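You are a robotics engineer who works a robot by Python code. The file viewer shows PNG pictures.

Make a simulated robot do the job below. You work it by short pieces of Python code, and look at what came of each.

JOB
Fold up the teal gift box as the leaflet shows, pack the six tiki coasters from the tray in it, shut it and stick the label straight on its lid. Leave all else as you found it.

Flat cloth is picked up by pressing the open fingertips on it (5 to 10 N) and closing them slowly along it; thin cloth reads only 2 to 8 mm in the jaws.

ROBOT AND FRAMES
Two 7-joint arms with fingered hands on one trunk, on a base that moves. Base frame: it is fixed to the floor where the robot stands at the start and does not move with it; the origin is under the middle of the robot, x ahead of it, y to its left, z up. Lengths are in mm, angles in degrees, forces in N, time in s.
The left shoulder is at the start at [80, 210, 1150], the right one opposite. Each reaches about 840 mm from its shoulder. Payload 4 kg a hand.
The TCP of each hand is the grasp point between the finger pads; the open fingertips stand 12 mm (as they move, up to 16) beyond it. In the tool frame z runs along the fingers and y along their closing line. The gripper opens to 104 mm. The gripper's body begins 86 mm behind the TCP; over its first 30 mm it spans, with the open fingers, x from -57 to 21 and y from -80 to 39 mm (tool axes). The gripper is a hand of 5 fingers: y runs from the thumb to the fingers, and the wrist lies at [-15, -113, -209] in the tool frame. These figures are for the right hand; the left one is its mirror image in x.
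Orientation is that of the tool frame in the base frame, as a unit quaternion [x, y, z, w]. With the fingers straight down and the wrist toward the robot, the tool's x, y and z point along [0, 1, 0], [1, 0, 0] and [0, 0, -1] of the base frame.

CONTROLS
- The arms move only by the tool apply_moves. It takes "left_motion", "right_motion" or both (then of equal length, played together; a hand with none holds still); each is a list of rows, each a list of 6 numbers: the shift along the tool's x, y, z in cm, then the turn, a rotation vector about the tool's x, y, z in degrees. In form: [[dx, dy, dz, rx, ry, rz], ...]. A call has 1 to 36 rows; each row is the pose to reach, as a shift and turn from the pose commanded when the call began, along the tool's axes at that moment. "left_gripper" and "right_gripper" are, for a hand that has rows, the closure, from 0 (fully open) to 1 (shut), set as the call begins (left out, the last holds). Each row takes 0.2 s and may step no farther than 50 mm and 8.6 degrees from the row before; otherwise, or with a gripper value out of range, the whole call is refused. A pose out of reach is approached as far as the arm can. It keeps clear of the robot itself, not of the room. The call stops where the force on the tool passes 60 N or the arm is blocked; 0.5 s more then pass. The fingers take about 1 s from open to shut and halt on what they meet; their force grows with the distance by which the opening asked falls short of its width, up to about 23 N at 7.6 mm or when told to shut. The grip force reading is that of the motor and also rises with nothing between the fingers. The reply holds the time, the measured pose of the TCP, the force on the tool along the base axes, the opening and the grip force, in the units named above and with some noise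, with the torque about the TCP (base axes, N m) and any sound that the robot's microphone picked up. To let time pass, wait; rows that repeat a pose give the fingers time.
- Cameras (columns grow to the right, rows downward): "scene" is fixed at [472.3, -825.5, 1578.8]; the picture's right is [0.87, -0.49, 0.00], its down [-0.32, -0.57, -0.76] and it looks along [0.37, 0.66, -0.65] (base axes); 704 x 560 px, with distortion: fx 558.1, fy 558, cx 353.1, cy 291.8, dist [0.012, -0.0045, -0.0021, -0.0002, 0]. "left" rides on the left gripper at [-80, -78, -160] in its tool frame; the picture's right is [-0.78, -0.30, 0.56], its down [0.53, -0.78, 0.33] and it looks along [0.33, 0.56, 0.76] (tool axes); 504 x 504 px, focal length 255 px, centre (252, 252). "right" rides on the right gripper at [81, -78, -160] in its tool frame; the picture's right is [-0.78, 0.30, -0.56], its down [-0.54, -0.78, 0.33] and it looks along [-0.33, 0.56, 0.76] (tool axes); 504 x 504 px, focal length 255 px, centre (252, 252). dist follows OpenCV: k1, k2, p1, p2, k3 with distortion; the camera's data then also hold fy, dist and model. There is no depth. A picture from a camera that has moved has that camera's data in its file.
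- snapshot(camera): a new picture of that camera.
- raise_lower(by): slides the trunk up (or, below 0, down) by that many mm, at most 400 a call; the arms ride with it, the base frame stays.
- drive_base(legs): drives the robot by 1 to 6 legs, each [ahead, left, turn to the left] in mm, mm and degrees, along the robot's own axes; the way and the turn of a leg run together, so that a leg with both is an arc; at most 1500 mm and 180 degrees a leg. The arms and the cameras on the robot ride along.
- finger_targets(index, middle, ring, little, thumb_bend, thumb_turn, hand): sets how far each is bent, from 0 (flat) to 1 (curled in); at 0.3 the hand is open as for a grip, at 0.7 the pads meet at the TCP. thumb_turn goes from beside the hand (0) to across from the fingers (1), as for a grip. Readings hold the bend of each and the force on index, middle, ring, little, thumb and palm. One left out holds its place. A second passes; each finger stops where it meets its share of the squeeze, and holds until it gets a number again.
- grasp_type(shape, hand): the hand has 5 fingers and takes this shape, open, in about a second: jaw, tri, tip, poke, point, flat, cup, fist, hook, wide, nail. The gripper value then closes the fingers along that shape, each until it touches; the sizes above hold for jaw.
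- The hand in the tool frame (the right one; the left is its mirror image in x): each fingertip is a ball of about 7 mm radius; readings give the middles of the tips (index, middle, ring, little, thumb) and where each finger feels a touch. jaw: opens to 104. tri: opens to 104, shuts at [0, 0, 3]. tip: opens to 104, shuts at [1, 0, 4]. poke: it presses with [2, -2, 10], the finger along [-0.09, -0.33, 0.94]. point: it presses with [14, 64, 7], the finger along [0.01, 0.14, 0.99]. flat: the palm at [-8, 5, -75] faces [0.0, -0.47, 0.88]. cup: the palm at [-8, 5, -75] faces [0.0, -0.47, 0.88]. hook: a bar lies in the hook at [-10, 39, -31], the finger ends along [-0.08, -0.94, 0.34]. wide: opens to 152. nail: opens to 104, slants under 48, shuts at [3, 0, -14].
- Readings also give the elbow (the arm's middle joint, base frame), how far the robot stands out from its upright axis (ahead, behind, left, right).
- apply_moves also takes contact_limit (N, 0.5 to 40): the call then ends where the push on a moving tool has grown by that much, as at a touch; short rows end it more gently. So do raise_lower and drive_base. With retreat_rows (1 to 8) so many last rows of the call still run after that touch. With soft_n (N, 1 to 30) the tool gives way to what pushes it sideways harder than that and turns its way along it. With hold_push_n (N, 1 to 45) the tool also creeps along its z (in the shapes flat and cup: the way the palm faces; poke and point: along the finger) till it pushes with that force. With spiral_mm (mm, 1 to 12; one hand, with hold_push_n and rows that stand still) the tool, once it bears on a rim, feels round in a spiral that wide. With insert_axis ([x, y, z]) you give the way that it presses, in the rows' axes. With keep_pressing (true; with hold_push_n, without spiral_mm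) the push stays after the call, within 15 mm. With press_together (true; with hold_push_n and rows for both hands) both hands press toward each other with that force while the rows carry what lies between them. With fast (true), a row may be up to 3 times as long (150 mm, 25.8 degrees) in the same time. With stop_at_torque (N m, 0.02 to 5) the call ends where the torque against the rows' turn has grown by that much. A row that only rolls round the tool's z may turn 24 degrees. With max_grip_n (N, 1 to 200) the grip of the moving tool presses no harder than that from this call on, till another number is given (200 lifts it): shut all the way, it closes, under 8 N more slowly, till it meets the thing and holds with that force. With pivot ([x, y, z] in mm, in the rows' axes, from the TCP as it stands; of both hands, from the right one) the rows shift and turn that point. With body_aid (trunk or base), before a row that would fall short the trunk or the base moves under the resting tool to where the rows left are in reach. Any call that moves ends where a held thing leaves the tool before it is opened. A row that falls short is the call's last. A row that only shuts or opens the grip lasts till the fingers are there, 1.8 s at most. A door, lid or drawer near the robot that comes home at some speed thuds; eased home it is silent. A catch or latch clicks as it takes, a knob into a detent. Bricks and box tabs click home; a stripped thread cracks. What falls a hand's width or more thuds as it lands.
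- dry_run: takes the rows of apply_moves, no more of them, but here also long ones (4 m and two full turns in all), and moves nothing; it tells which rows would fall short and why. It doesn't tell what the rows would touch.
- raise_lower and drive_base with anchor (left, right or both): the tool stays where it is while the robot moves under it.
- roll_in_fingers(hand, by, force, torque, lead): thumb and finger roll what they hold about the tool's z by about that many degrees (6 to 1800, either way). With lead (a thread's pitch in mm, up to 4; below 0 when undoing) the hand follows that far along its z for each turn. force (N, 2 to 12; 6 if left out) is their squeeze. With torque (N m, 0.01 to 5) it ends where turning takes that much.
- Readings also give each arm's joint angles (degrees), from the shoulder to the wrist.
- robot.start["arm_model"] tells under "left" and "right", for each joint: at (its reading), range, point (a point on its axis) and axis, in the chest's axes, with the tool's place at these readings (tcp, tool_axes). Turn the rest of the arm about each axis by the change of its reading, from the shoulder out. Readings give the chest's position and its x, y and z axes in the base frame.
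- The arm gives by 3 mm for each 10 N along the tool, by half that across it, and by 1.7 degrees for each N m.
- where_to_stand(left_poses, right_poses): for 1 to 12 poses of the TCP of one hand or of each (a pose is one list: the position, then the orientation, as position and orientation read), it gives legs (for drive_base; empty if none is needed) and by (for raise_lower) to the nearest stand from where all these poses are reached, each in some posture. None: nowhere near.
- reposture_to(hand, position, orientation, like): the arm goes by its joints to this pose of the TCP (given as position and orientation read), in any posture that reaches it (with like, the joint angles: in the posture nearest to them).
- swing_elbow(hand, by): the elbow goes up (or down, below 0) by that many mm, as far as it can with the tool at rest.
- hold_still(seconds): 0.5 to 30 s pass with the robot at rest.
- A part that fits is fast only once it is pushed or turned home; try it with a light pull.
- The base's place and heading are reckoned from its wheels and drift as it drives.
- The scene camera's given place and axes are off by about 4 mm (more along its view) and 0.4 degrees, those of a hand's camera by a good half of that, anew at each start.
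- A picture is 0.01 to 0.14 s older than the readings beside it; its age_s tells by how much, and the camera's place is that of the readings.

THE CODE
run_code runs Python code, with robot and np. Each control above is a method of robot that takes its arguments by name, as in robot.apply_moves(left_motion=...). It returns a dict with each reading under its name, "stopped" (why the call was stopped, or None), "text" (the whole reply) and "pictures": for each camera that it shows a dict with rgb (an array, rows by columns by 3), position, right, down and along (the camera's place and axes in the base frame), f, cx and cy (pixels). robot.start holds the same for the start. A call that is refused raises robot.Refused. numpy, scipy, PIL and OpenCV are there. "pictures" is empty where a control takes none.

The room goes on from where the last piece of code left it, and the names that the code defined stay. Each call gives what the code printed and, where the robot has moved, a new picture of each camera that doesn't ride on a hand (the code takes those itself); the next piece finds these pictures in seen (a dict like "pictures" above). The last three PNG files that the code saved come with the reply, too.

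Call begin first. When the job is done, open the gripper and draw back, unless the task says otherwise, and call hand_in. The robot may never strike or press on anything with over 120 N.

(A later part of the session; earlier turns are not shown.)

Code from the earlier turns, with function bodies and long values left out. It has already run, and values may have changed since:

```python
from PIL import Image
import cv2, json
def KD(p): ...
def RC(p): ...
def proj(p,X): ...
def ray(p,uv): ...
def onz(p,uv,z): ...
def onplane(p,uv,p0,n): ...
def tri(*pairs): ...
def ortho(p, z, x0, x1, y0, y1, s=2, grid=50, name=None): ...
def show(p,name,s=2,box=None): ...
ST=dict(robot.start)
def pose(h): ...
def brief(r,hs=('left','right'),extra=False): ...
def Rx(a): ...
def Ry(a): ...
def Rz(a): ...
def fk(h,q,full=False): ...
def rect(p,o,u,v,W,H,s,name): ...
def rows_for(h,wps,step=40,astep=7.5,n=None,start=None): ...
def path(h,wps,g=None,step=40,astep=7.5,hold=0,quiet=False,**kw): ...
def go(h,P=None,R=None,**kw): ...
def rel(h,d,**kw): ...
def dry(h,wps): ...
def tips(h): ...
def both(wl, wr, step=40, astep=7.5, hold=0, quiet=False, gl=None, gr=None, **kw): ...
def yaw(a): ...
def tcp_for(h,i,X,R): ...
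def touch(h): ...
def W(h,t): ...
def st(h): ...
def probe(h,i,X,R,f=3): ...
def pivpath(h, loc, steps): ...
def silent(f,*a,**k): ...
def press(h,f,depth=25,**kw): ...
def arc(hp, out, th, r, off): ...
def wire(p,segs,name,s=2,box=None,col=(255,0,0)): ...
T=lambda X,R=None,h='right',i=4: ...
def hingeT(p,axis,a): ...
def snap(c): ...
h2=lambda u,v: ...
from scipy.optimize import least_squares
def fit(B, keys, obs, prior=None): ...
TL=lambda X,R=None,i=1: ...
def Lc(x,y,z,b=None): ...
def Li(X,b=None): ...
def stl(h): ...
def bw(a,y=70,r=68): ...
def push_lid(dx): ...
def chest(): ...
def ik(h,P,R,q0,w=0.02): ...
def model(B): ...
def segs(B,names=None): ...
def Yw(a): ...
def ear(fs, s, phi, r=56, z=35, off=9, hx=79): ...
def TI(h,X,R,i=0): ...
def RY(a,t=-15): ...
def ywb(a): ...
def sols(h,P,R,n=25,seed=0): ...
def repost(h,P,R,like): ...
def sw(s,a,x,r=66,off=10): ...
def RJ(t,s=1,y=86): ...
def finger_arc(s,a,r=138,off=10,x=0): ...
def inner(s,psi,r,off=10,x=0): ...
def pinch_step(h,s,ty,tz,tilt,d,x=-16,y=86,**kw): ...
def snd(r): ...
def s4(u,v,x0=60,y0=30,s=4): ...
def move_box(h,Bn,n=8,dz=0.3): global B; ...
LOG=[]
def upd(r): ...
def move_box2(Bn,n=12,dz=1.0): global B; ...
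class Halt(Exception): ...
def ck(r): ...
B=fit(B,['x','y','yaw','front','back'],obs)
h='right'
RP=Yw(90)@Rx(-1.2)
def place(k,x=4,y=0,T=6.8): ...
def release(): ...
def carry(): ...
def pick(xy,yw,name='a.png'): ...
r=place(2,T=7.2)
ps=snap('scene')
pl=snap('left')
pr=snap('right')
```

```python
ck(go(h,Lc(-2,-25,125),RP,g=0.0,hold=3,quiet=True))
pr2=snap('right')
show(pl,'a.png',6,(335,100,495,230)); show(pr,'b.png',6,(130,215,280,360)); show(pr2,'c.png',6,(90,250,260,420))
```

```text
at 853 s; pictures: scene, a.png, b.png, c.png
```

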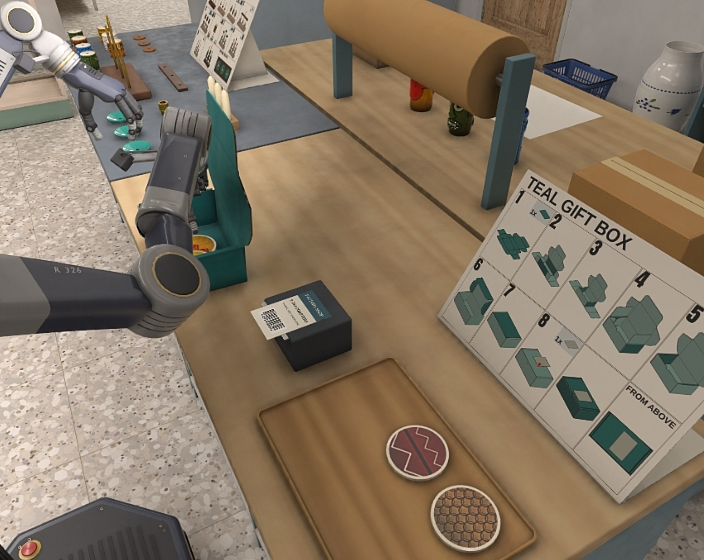

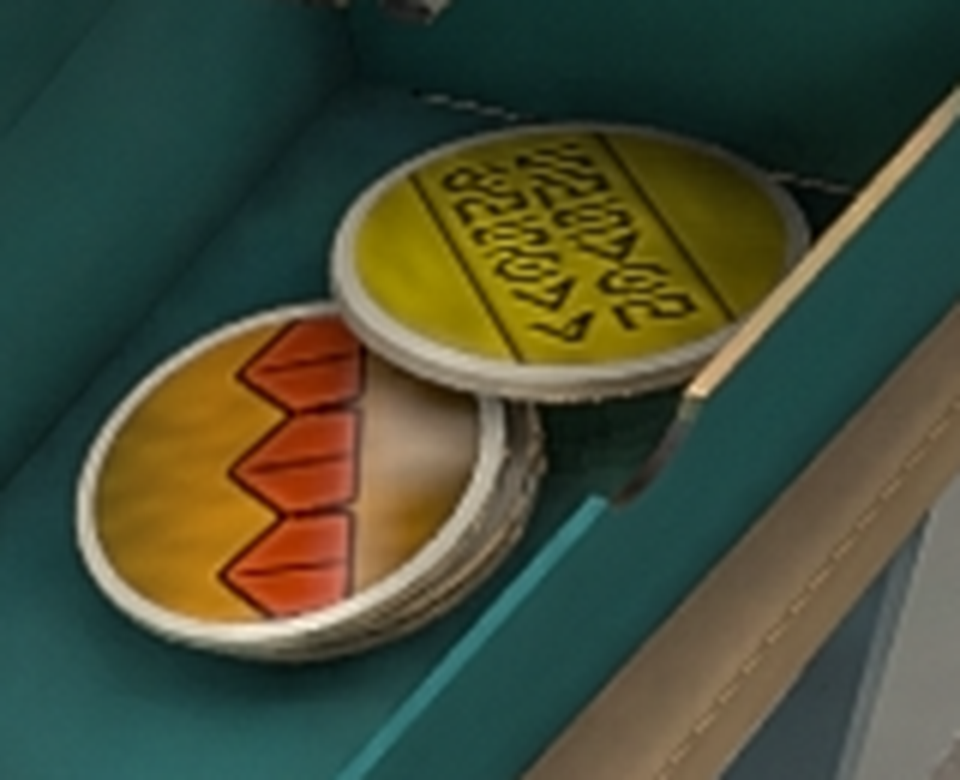

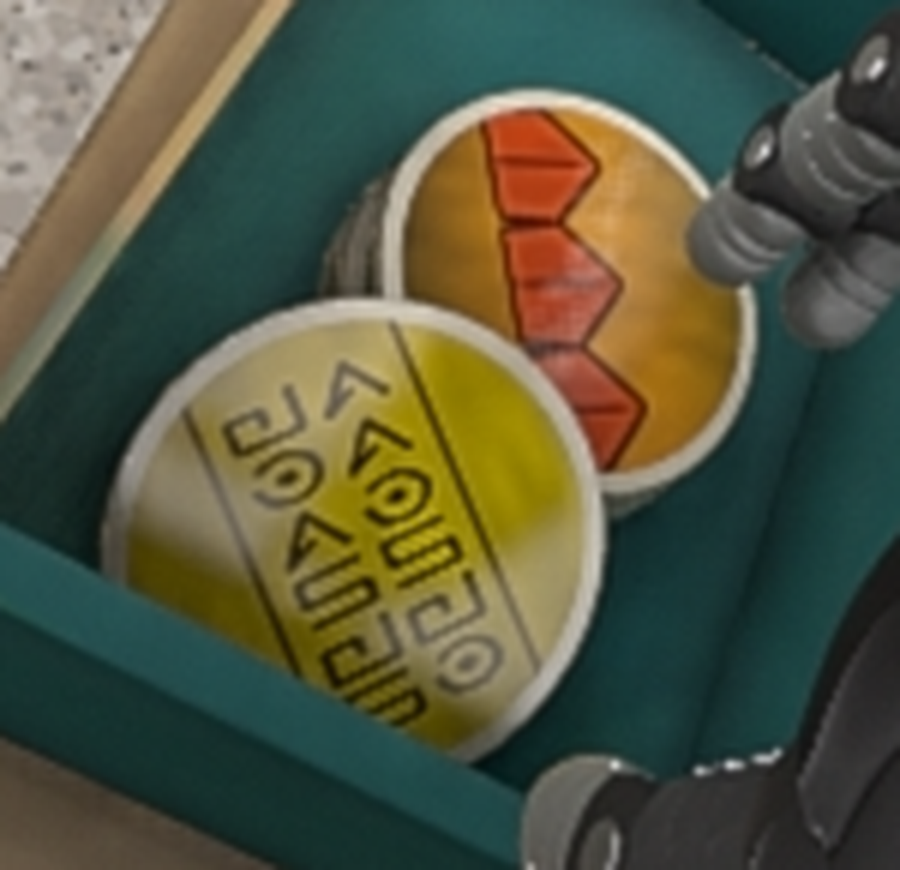

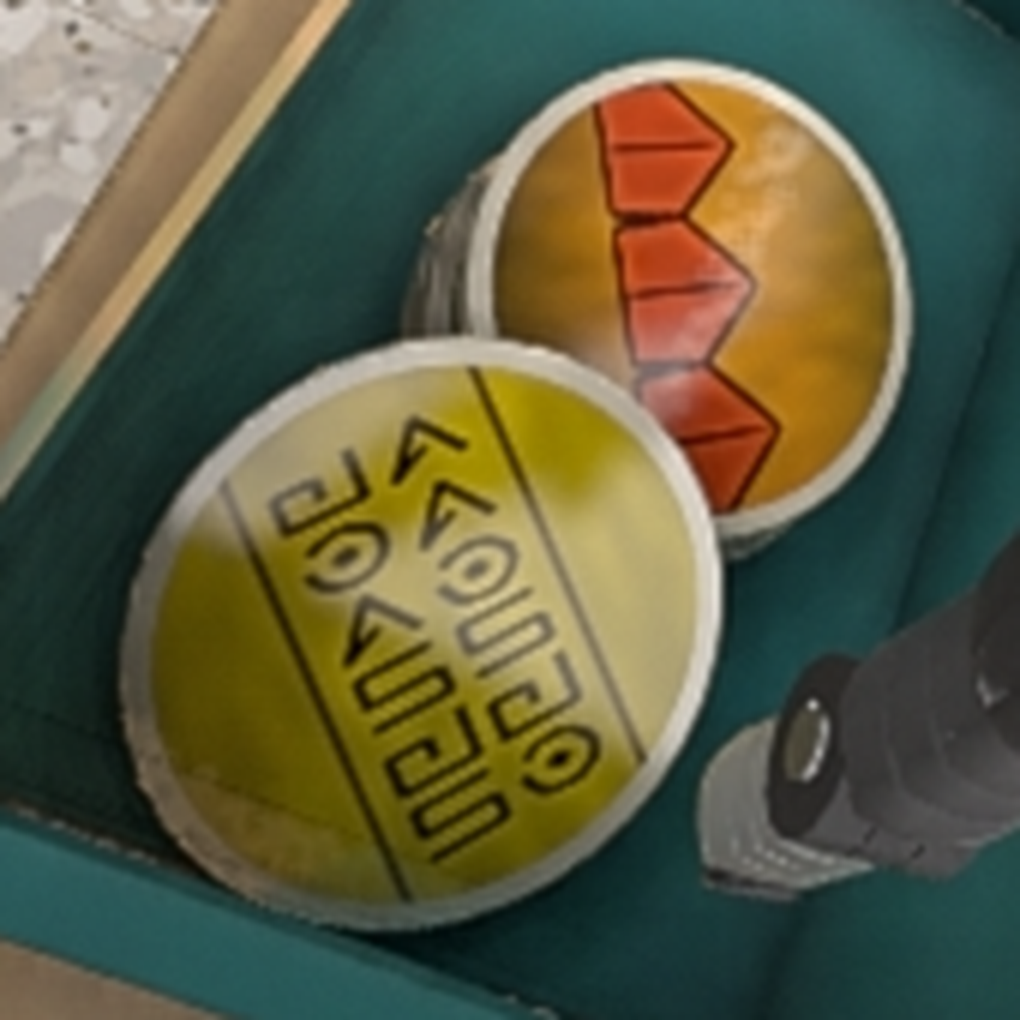

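```python
def fitdisc(obs,x0,r=None,flat=False):
    # obs: list of (pic,[uv]) on the rim of the top face ; local box frame ; returns centre, normal
    def f(x):
        C=Lc(*x[:3]); n=Rz(B['yaw'])@np.array([0 if flat else x[3],0 if flat else x[4],1.]); n/=np.linalg.norm(n)
        e=[]
        for p,uvs in obs:
            for uv in uvs:
                a=np.array(onz(p,uv,C[2])).ravel(); o=np.array(p['position'],float); d=a-o
                X=o+d*((C-o)@n)/(d@n); e.append(np.linalg.norm(X-C)-(r or x[5]))
        return np.r_[e,0.01*(x-x0)]
    x0=np.array(x0,float); s=least_squares(f,x0); print(s.x.round(2),np.round(s.fun[:-6],1)); return s.x
A=lambda L,x0,y0: [s4(u,v,x0,y0,6) for u,v in L]
yl=A([(332,265),(370,195),(470,140),(600,123),(720,147),(790,200),(720,352),(620,380),(500,378),(390,335)],335,100)
yr=A([(103,540),(160,400),(260,315),(360,300),(480,325),(570,400),(606,520),(575,660),(500,742)],130,215)
yr2=A([(121,670),(160,520),(290,385),(460,340),(620,385),(705,490),(722,600),(670,760),(540,885),(390,922),(220,880)],90,250)
Y=fitdisc([(pl,yl),(pr,yr),(pr2,yr2)],[-15,-60,20,0,-0.3,45],r=45)
ol=A([(77,510),(120,410),(210,335),(310,302),(505,420),(475,530),(380,605),(250,638),(130,600)],335,100)
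orr=A([(385,250),(430,135),(540,90),(660,135),(755,330),(715,435),(630,487)],130,215)
or2=A([(472,290),(520,140),(670,60),(830,125),(910,300),(860,450),(750,527)],90,250)
O=fitdisc([(pl,ol),(pr,orr),(pr2,or2)],[5,0,22,0,0,45],r=45,flat=True)
```

```text
[-14.92 -66.3   20.46  -0.1   -0.37  45.  ] [ 0.4 -1.3 -0.6  0.5  0.6 -0.3  0.4  0.5  0.1 -1.2  0.2  0.1  1.2 -0.4 -0.1  0.8  0.2  0.5 -0.2 -0.6 -0.6 -0.6 -1.1 -0.1  0.5  0.2 -0.1  0.2 -0.7  0.2]
[ 1.95  4.1  22.89  0.    0.   45.  ] [ 0.6 -0.4  0.1  0.4 -0.1  1.3  0.5 -0.4 -1.6 -1.1 -0.6  0.2  0.6 -0.2 -1.3 -0.9 -1.5 -1.8 -1.  -0.8 -0.1 -1.1 -0.5]
at 853 s; pictures: none, as the robot has not moved
```

```python
ck(go(h,Lc(-30,-50,150),Yw(50),quiet=True))
r=upd(robot.grasp_type(shape='poke',hand=h))
RK=Yw(8)@Rx(-19)
ck(go(h,Lc(20,-42,135),RK,hold=4,quiet=True)); r=upd(robot.hold_still(seconds=0.5)); brief(r,(h,),True)
print(Li(tips(h))-Li(pose(h)[0]))
pl=snap('left'); pr=snap('right'); show(pl,'a.png',2); show(pr,'b.png',2)
```

```text
t=861.0 stop=None
 right p=[657.1, 106.6, 997.2] F=[0.2, 0.2, 0.2] w=0.0 ff=[0.0, 0.1, 0.0, 0.1, 0.0, 0.0]
    j=[-27.0, 58.6, -65.7, 71.3, -3.6, -90.5, 78.8] el=[487.4, -216.0, 1096.3] tips=[[3.5, -0.1, 2.9], [-8.9, -4.0, -46.9], [-24.9, -7.3, -55.6], [-38.0, -8.6, -60.7], [5.8, -3.1, -41.4]]
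  # left_mean force: [0.04, 0.46, -0.25]
  # right_mean force: [-0.01, 0.13, -0.06]
[[  0.3   3.5  -2.8]
 [-17.5 -11.5  43.1]
 [-21.1 -28.3  50.3]
 [-22.  -41.6  54.7]
 [-17.1   3.4  38.1]]
at 861 s; pictures: scene, a.png, b.png
```

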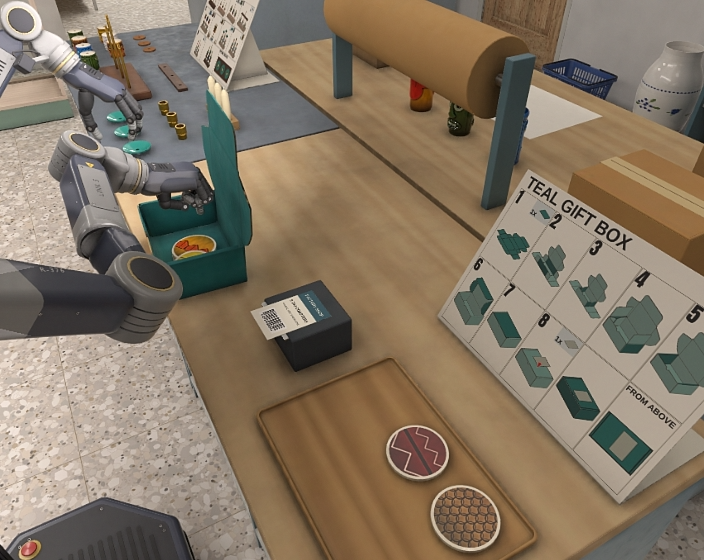

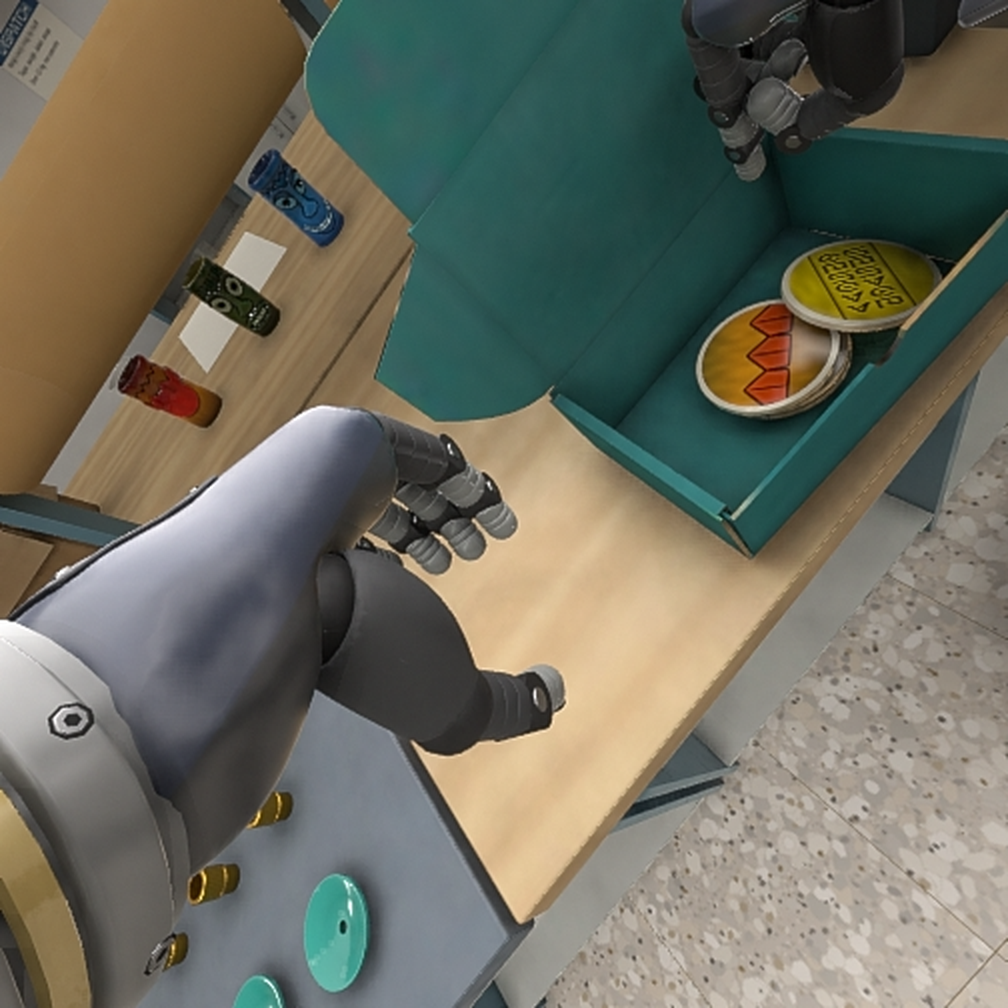

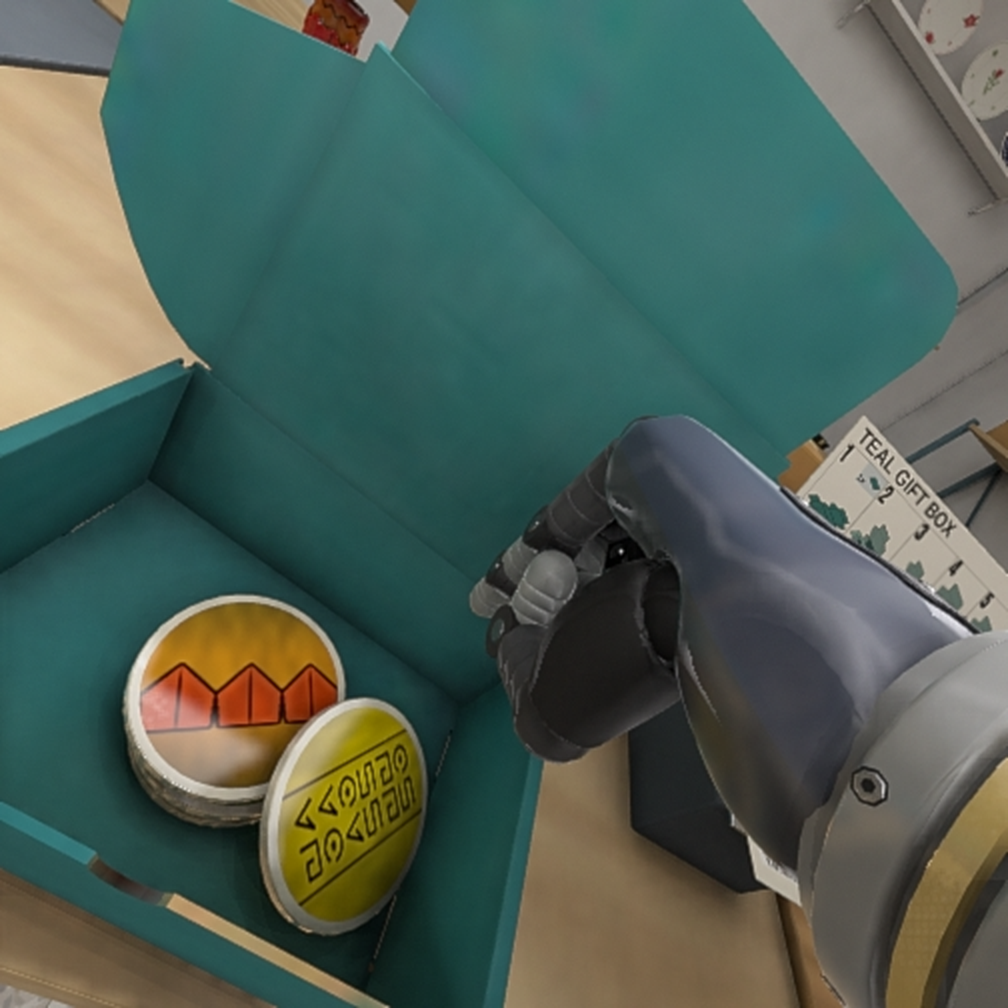

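```python
RK=Yw(8)@Rx(-10)
ck(path(h,[TI(h,Lc(39,-39,110),RK),TI(h,Lc(39,-39,45),RK)],step=15,contact_limit=3,quiet=True)); stl(h)
ck(path(h,[TI(h,Lc(39,-39,9.5),RK)],step=5,contact_limit=3,quiet=True,hold=1)); stl(h); print(Li(tips(h)))
pl=snap('left'); show(pl,'a.png',4,(252,50,504,302))
r=path(h,[TI(h,Lc(34,-31,9.5),RK),TI(h,Lc(29,-21,9.5),RK)],step=2.5,contact_limit=6,quiet=True,hold=1); stl(h)
pl=snap('left'); pr=snap('right'); show(pl,'b.png',4,(252,50,504,302)); show(pr,'c.png',2)
```

```text
right Ploc [ 37.  -41.6  46.2] F [0.0, 0.3, 0.0] ff [0.1, 0.0, 0.0, 0.0, 0.0, 0.0] touch []
t=867.8 stop=stopped in row 8 (right hand): the force on the tool changed by as much as was asked; the commanded pose now lies on the row's line, as far along as the tool got
 right p=[674.0, 106.8, 879.1] F=[-0.5, -0.6, 1.7] w=0.0 ff=[0.1, 0.0, 0.1, 0.0, 1.4, 0.0]
  # right_touch: [-, -, -, -, [4.9, -22.7, -18.2]]
  # right joints allow a turn about the tool's z of: [50.0, -120.0]
  # stopped in row 8 (right hand): the force on the tool changed by as much as was asked; the commanded pose now lies on the row's line, as far along as the tool got
Traceback (most recent call last):
  File "code118", line 3, in <module>
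    ck(path(h,[TI(h,Lc(39,-39,9.5),RK)],step=5,contact_limit=3,quiet=True,hold=1)); stl(h); print(Li(tips(h)))
    ~~^^^^^^^^^^^^^^^^^^^^^^^^^^^^^^^^^^^^^^^^^^^^^^^^^^^^^^^^^^^^^^^^^^^^^^^^^^^^
  File "code102", line 3, in ck
    if r['stopped']: raise Halt(r['stopped'])
                     ^^^^^^^^^^^^^^^^^^^^^^^^
Halt: stopped in row 8 (right hand): the force on the tool changed by as much as was asked; the commanded pose now lies on the row's line, as far along as the tool got
at 868 s; pictures: scene
```

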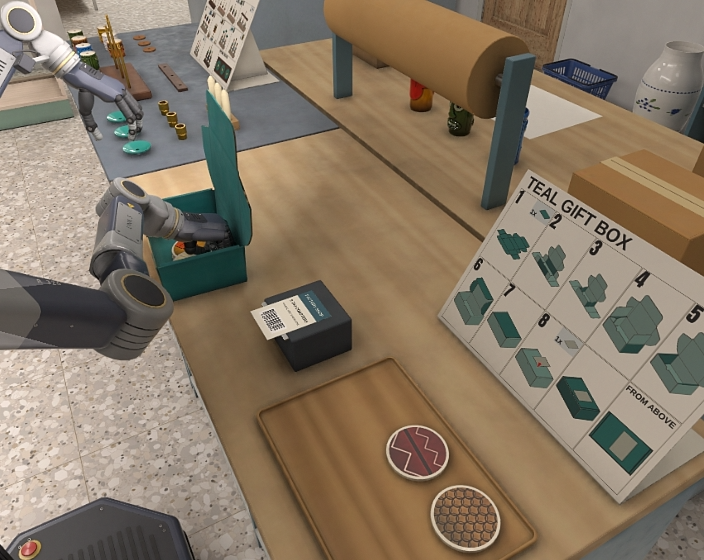

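```python
ck(path(h,[(pose(h)[0]+[0,0,30],None),(Lc(-30,-45,140),None)],step=20,quiet=True))
r=upd(robot.grasp_type(shape='point',hand=h))
RK=Yw(8)@Rx(14)
r=upd(robot.hold_still(seconds=1.0))
ck(path(h,[TI(h,Lc(36,-39,125),RK)],hold=2,quiet=True)); print(ST['right_fingertips']); print(Li(tips(h))-Li(tips(h))[0], ST['right_joint angles'])
pl=snap('left'); pr=snap('right'); show(pl,'a.png',2); show(pr,'b.png',2)
```

```text
[[13.6, 62.0, -0.2], [-9.1, -7.7, -58.0], [-24.5, -10.4, -62.0], [-37.9, -10.0, -67.4], [18.4, 31.3, -27.2]]
[[  0.    0.    0. ]
 [-49.8 -29.9  73. ]
 [-49.4 -45.4  77.5]
 [-45.9 -58.4  82.6]
 [-23.6   1.5  33.7]] [-29.6, 63.8, -47.4, 63.7, 22.8, -101.5, 64.9]
at 874 s; pictures: scene, a.png, b.png
```

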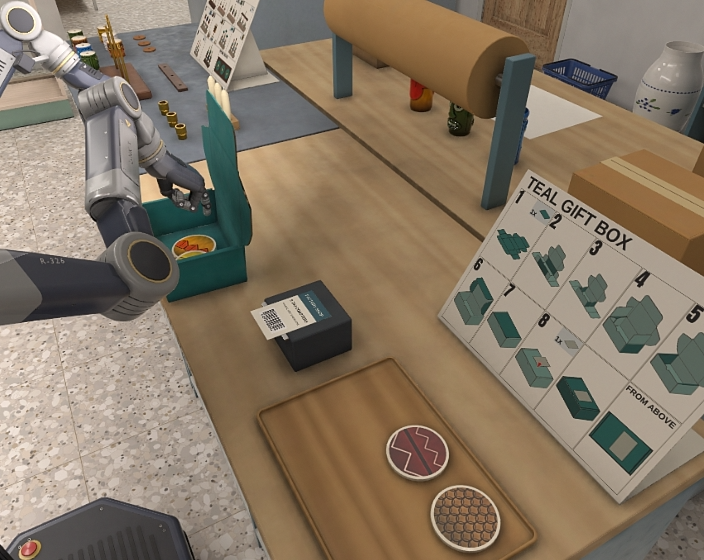

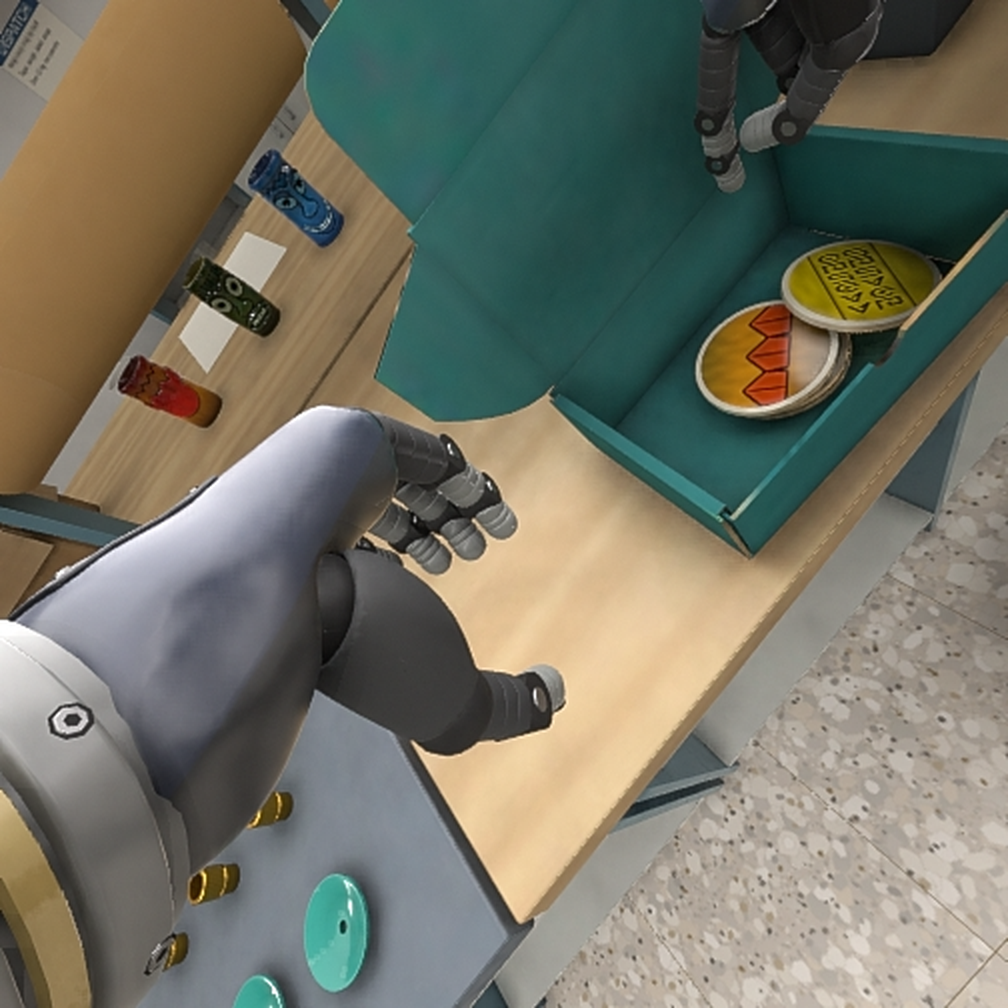

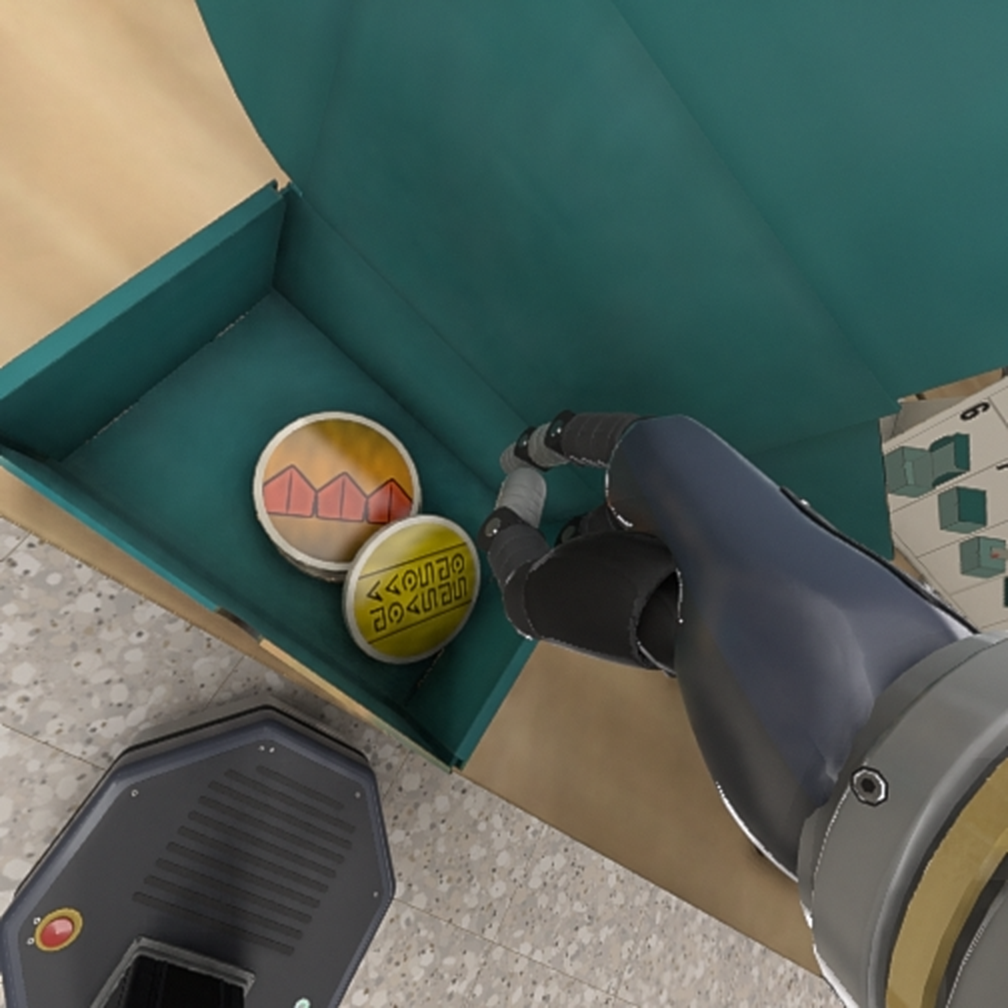

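```python
RK=Yw(16)@Rx(17)
ck(path(h,[TI(h,Lc(39,-39,110),RK),TI(h,Lc(39,-39,35),RK)],step=15,contact_limit=3,quiet=True)); stl(h)
r=silent(path,h,[TI(h,Lc(39,-39,8),RK)],step=4,contact_limit=2.5,quiet=True,hold=1); stl(h); print(r['stopped'],Li(tips(h)))
pl=snap('left'); show(pl,'a.png',4,(252,50,504,302))
```

```text
right Ploc [-11.9 -69.   53.1] F [0.2, -0.3, 0.7] ff [0.0, 0.1, 0.1, 0.1, 0.0, 0.1] touch []
right Ploc [-15.1 -68.   46.8] F [0.0, 1.5, 0.5] ff [0.0, 0.0, 0.1, 1.9, 0.0, 0.0] touch [(3, [20.2, -109.7, 82.4])]
stopped in row 4 (right hand): the force on the tool changed by as much as was asked; the commanded pose now lies on the row's line, as far along as the tool got [[ 38.2 -38.3  29.2]
 [ -3.7 -73.9 104.6]
 [ -0.8 -89.  109.3]
 [  3.8 -98.8 113.7]
 [ 16.  -39.6  63.8]]
at 879 s; pictures: scene, a.png
```

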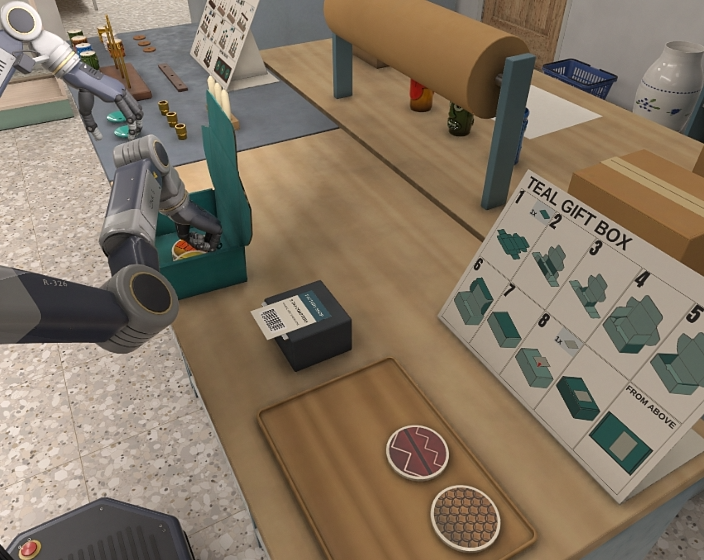

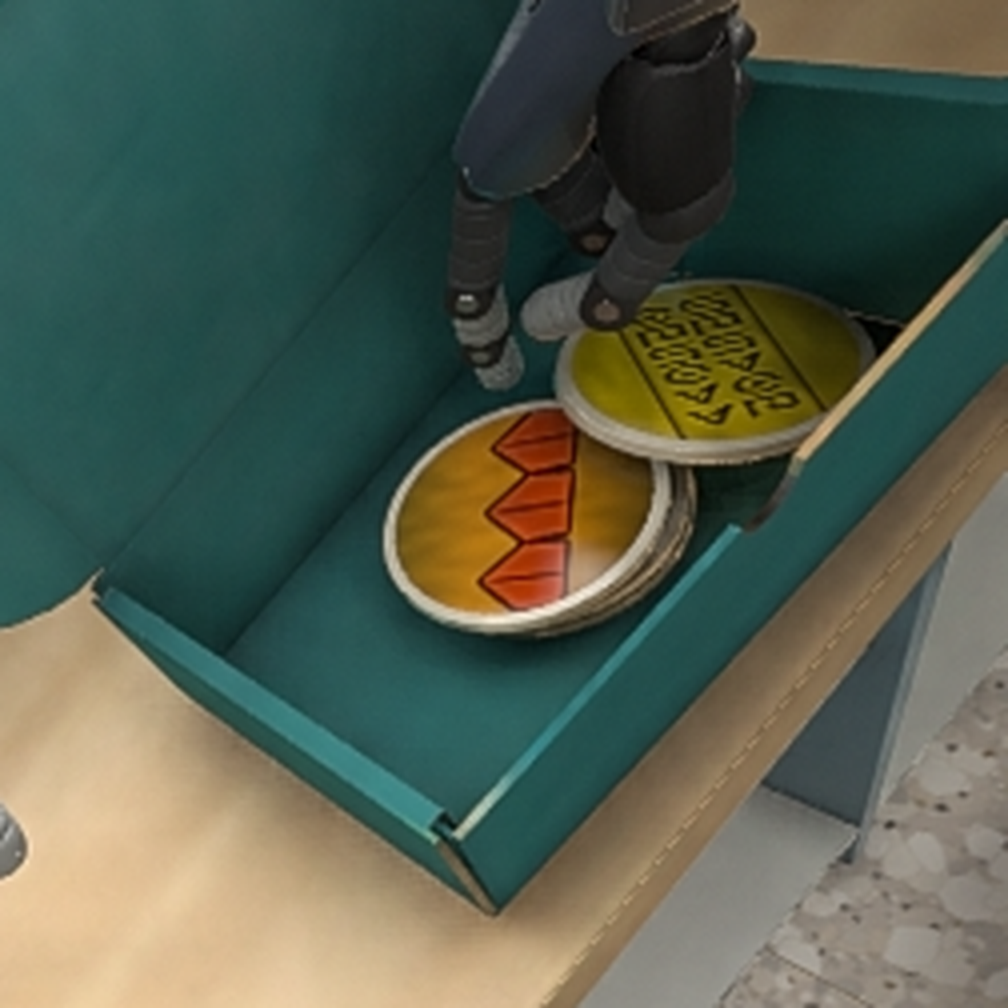

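```python
RK=Rz(B['yaw'])@Rx(-8)@yaw(14)@Rx(17)
ck(path(h,[TI(h,Lc(39,-38,33),RK)],step=4,astep=3,quiet=True)); stl(h)
r=silent(path,h,[TI(h,Lc(39,-39,7),RK)],step=3,contact_limit=2.5,quiet=True,hold=1); stl(h); print(r['stopped'],Li(tips(h)))
pl=snap('left'); show(pl,'a.png',4,(252,50,504,302))
```

```text
right Ploc [-16.3 -64.8  54.5] F [0.0, 0.2, 0.6] ff [0.0, 0.0, 0.0, 0.0, 0.1, 0.0] touch []
right Ploc [-13.  -63.1  30.1] F [0.1, -0.6, 0.1] ff [0.0, 0.0, 0.0, 0.1, 0.0, 0.0] touch []
None [[ 41.3 -38.5   8.4]
 [ -1.4 -61.6  88.1]
 [  3.1 -76.5  94.4]
 [  6.4 -86.5 100.2]
 [ 19.5 -34.2  43. ]]
at 883 s; pictures: scene, a.png
```

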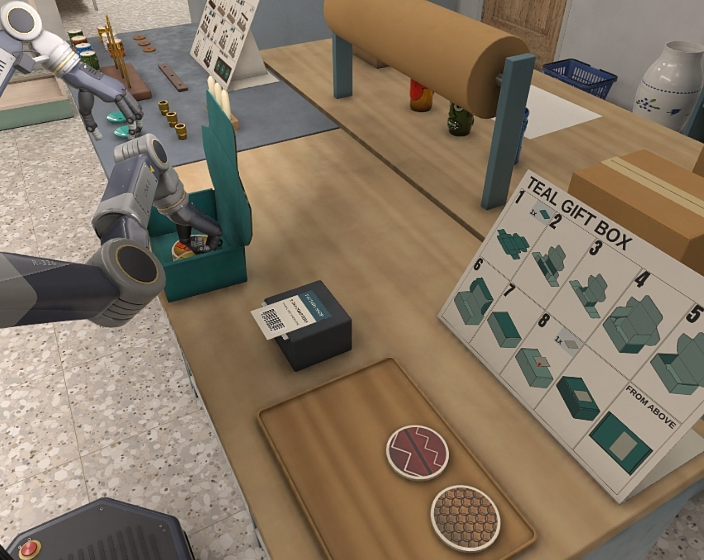

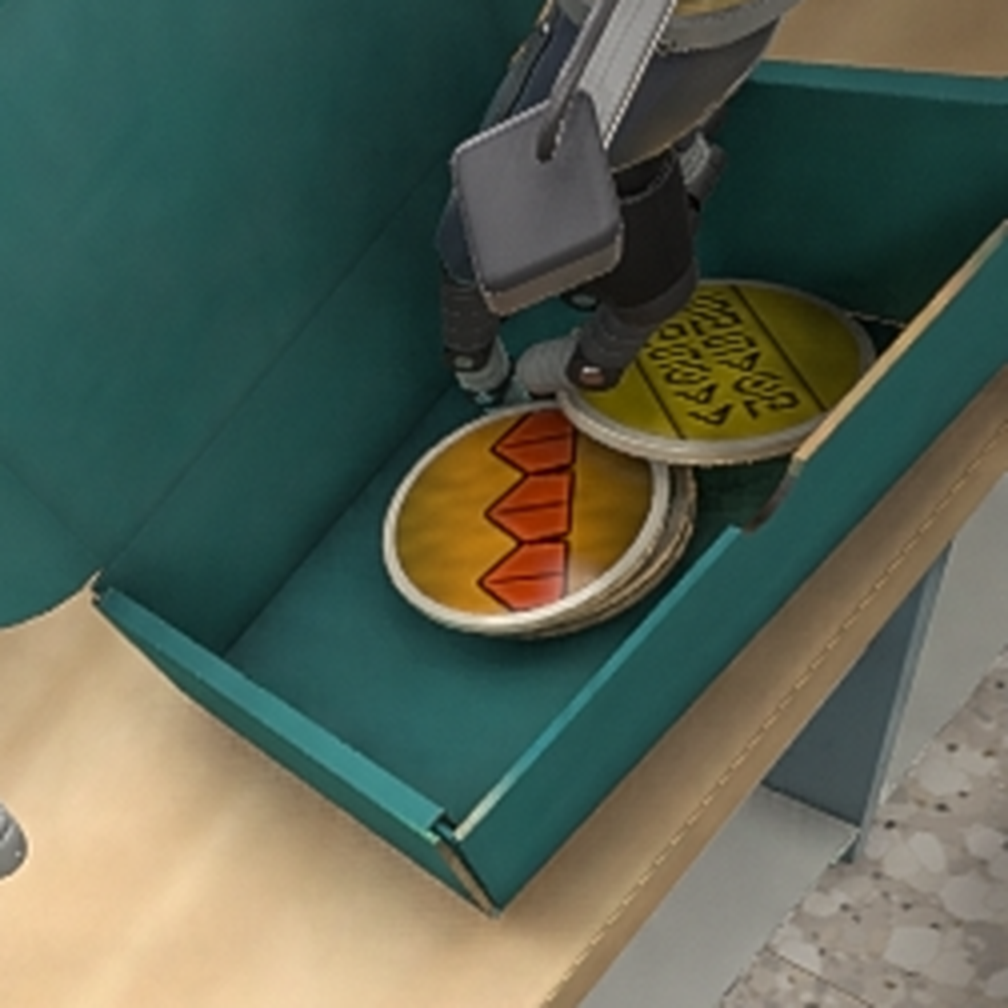

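```python
r=path(h,[TI(h,Lc(33,-34,7),RK),TI(h,Lc(28,-22,7),RK)],step=2.5,contact_limit=6,quiet=True,hold=1); stl(h); print(Li(tips(h))[0])
pl=snap('left'); show(pl,'a.png',4,(252,50,504,302))
if not r['stopped']:
    r=path(h,[TI(h,Lc(24,-8,7),RK)],step=2,contact_limit=6,quiet=True,hold=1); stl(h); print(Li(tips(h))[0])
pl=snap('left'); pr=snap('right'); show(pl,'b.png',4,(252,50,504,302)); show(pr,'c.png',2)
```

```text
right Ploc [-25.2 -47.4  29.2] F [1.4, -2.5, 4.1] ff [5.9, 0.0, 0.0, 0.0, 0.0, 0.0] touch [(0, [29.6, -19.4, 2.3])]
[ 29.6 -22.9   8.4]
right Ploc [-30.3 -32.6  29.2] F [1.7, -3.4, 6.2] ff [7.9, 0.1, 0.0, 0.0, 0.0, 0.0] touch [(0, [25.7, -4.2, 1.3])]
[24.1 -7.9  8. ]
at 887 s; pictures: scene, a.png, b.png, c.png
```

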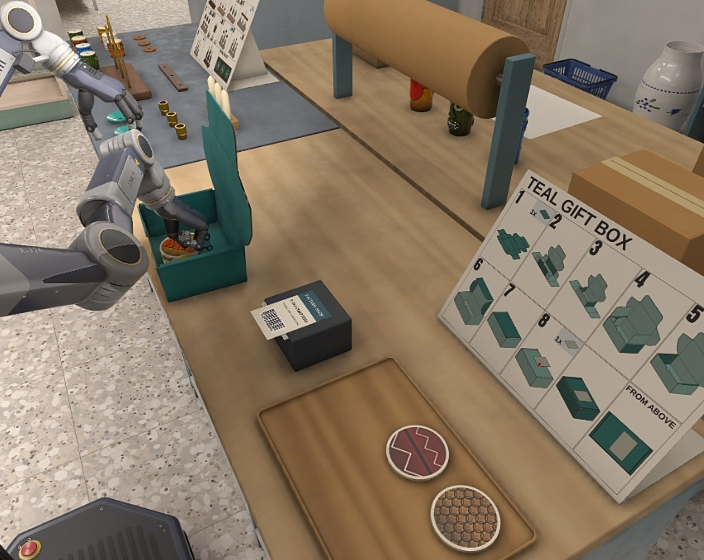

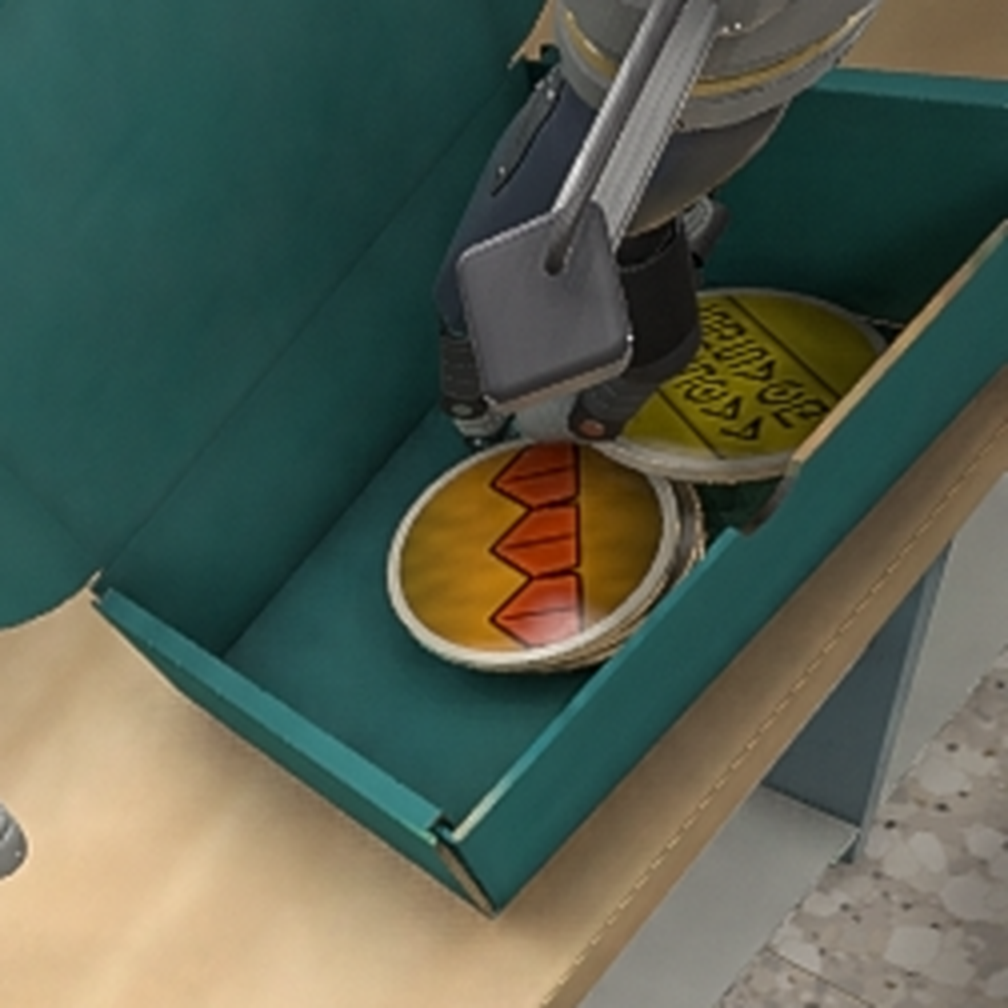

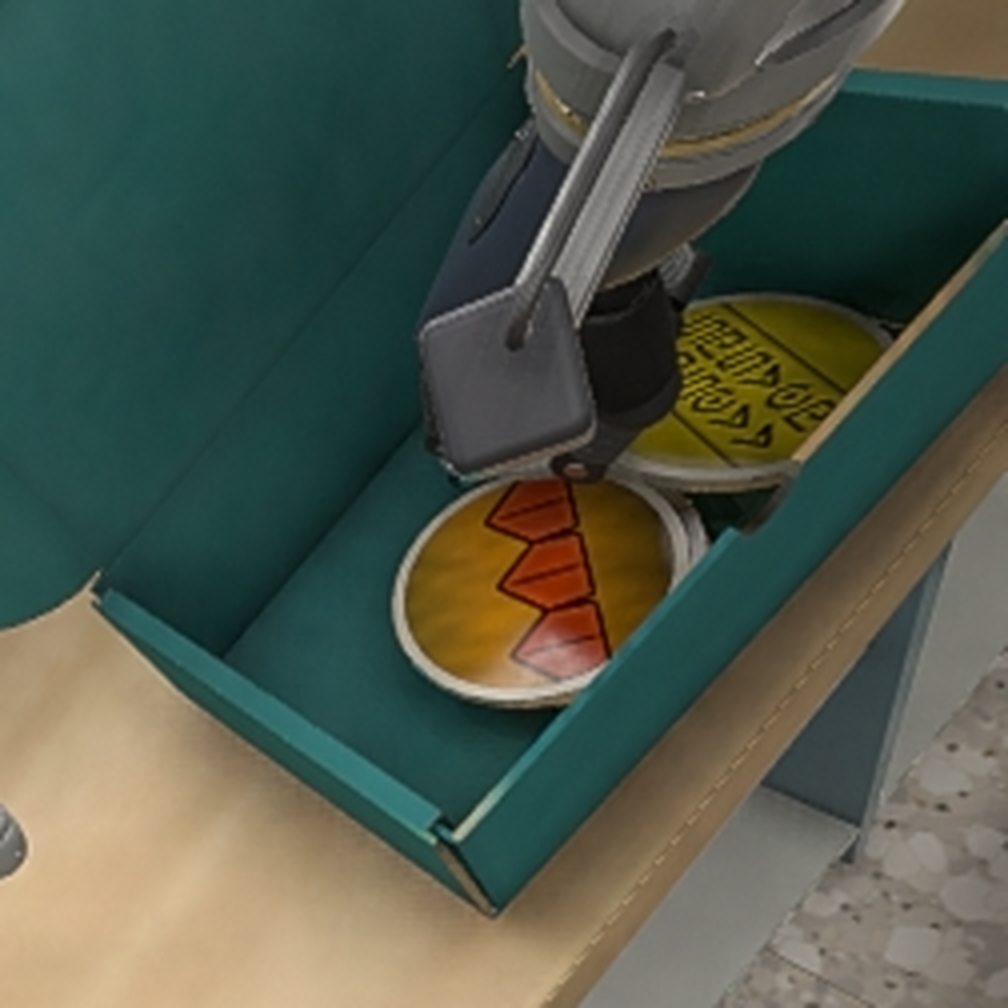

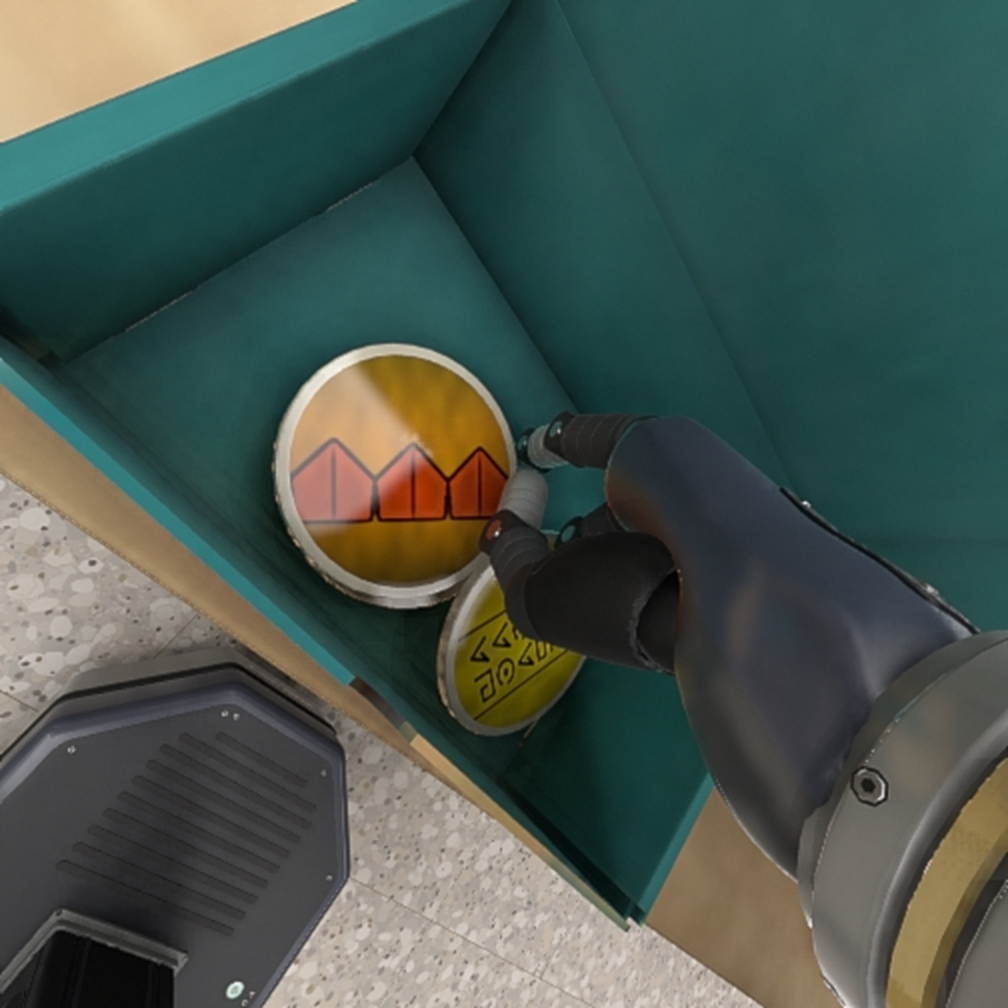

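```python
ck(path(h,[TI(h,Lc(26,-14,8.5),RK),TI(h,Lc(18,-19,8.5),RK)],step=4,quiet=True,contact_limit=6)); stl(h)
r=path(h,[TI(h,Lc(16,-12,7.5),RK),TI(h,Lc(14,6,7.5),RK)],step=2,contact_limit=7,quiet=True,hold=1); stl(h); print(Li(tips(h))[0])
ck(path(h,[TI(h,Lc(20,-2,10),RK),TI(h,Lc(22,-6,100),RK)],step=15,quiet=True))
pl=snap('left'); pr=snap('right'); show(pl,'b.png',4,(252,50,504,302)); show(pr,'c.png',2)
def lortho(p,z,name,s=4,x0=-90,x1=90,y0=-125,y1=125):
    xs=x1-(np.arange(int((x1-x0)*s))+.5)/s; ys=y1-(np.arange(int((y1-y0)*s))+.5)/s
    XX,YY=np.meshgrid(xs,ys,indexing='ij')
    X=np.stack([XX.ravel(),YY.ravel(),np.full(XX.size,z)],1)@Rz(B['yaw']).T+[B['x'],B['y'],B['z']]
    uv=proj(p,X).astype(np.float32)
    im=np.ascontiguousarray(cv2.remap(p['rgb'],uv[:,0].reshape(XX.shape),uv[:,1].reshape(XX.shape),cv2.INTER_CUBIC)); ov=im.copy()
    for x in np.arange(np.ceil(x0/20)*20,x1,20):
        rr=int((x1-x)*s); cv2.line(ov,(0,rr),(im.shape[1],rr),(255,255,0),1)
    for y in np.arange(np.ceil(y0/20)*20,y1,20):
        c=int((y1-y)*s); cv2.line(ov,(c,0),(c,im.shape[0]),(255,255,0),1)
    im=cv2.addWeighted(ov,.3,im,.7,0)
    for x in np.arange(np.ceil(x0/20)*20,x1,20): cv2.putText(im,str(int(x)),(2,int((x1-x)*s)-2),0,.42,(255,0,0),1)
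    for y in np.arange(np.ceil(y0/20)*20,y1,20): cv2.putText(im,str(int(y)),(int((y1-y)*s)+2,12),0,.42,(255,0,0),1)
    Image.fromarray(im).save(name)
lortho(pr,8,'a.png')
```

```text
right Ploc [-37.5 -41.4  30.3] F [3.6, 1.1, 3.1] ff [4.4, 0.0, 0.0, 0.1, 0.0, 0.0] touch [(0, [18.0, -10.9, 1.6])]
right Ploc [-42.1 -21.3  29.9] F [0.5, -3.9, 5.6] ff [6.9, 0.0, 0.0, 0.0, 0.0, 0.0] touch [(0, [13.0, 8.7, 2.4])]
[12.1  3.1  7.4]
at 894 s; pictures: scene, b.png, c.png, a.png
```

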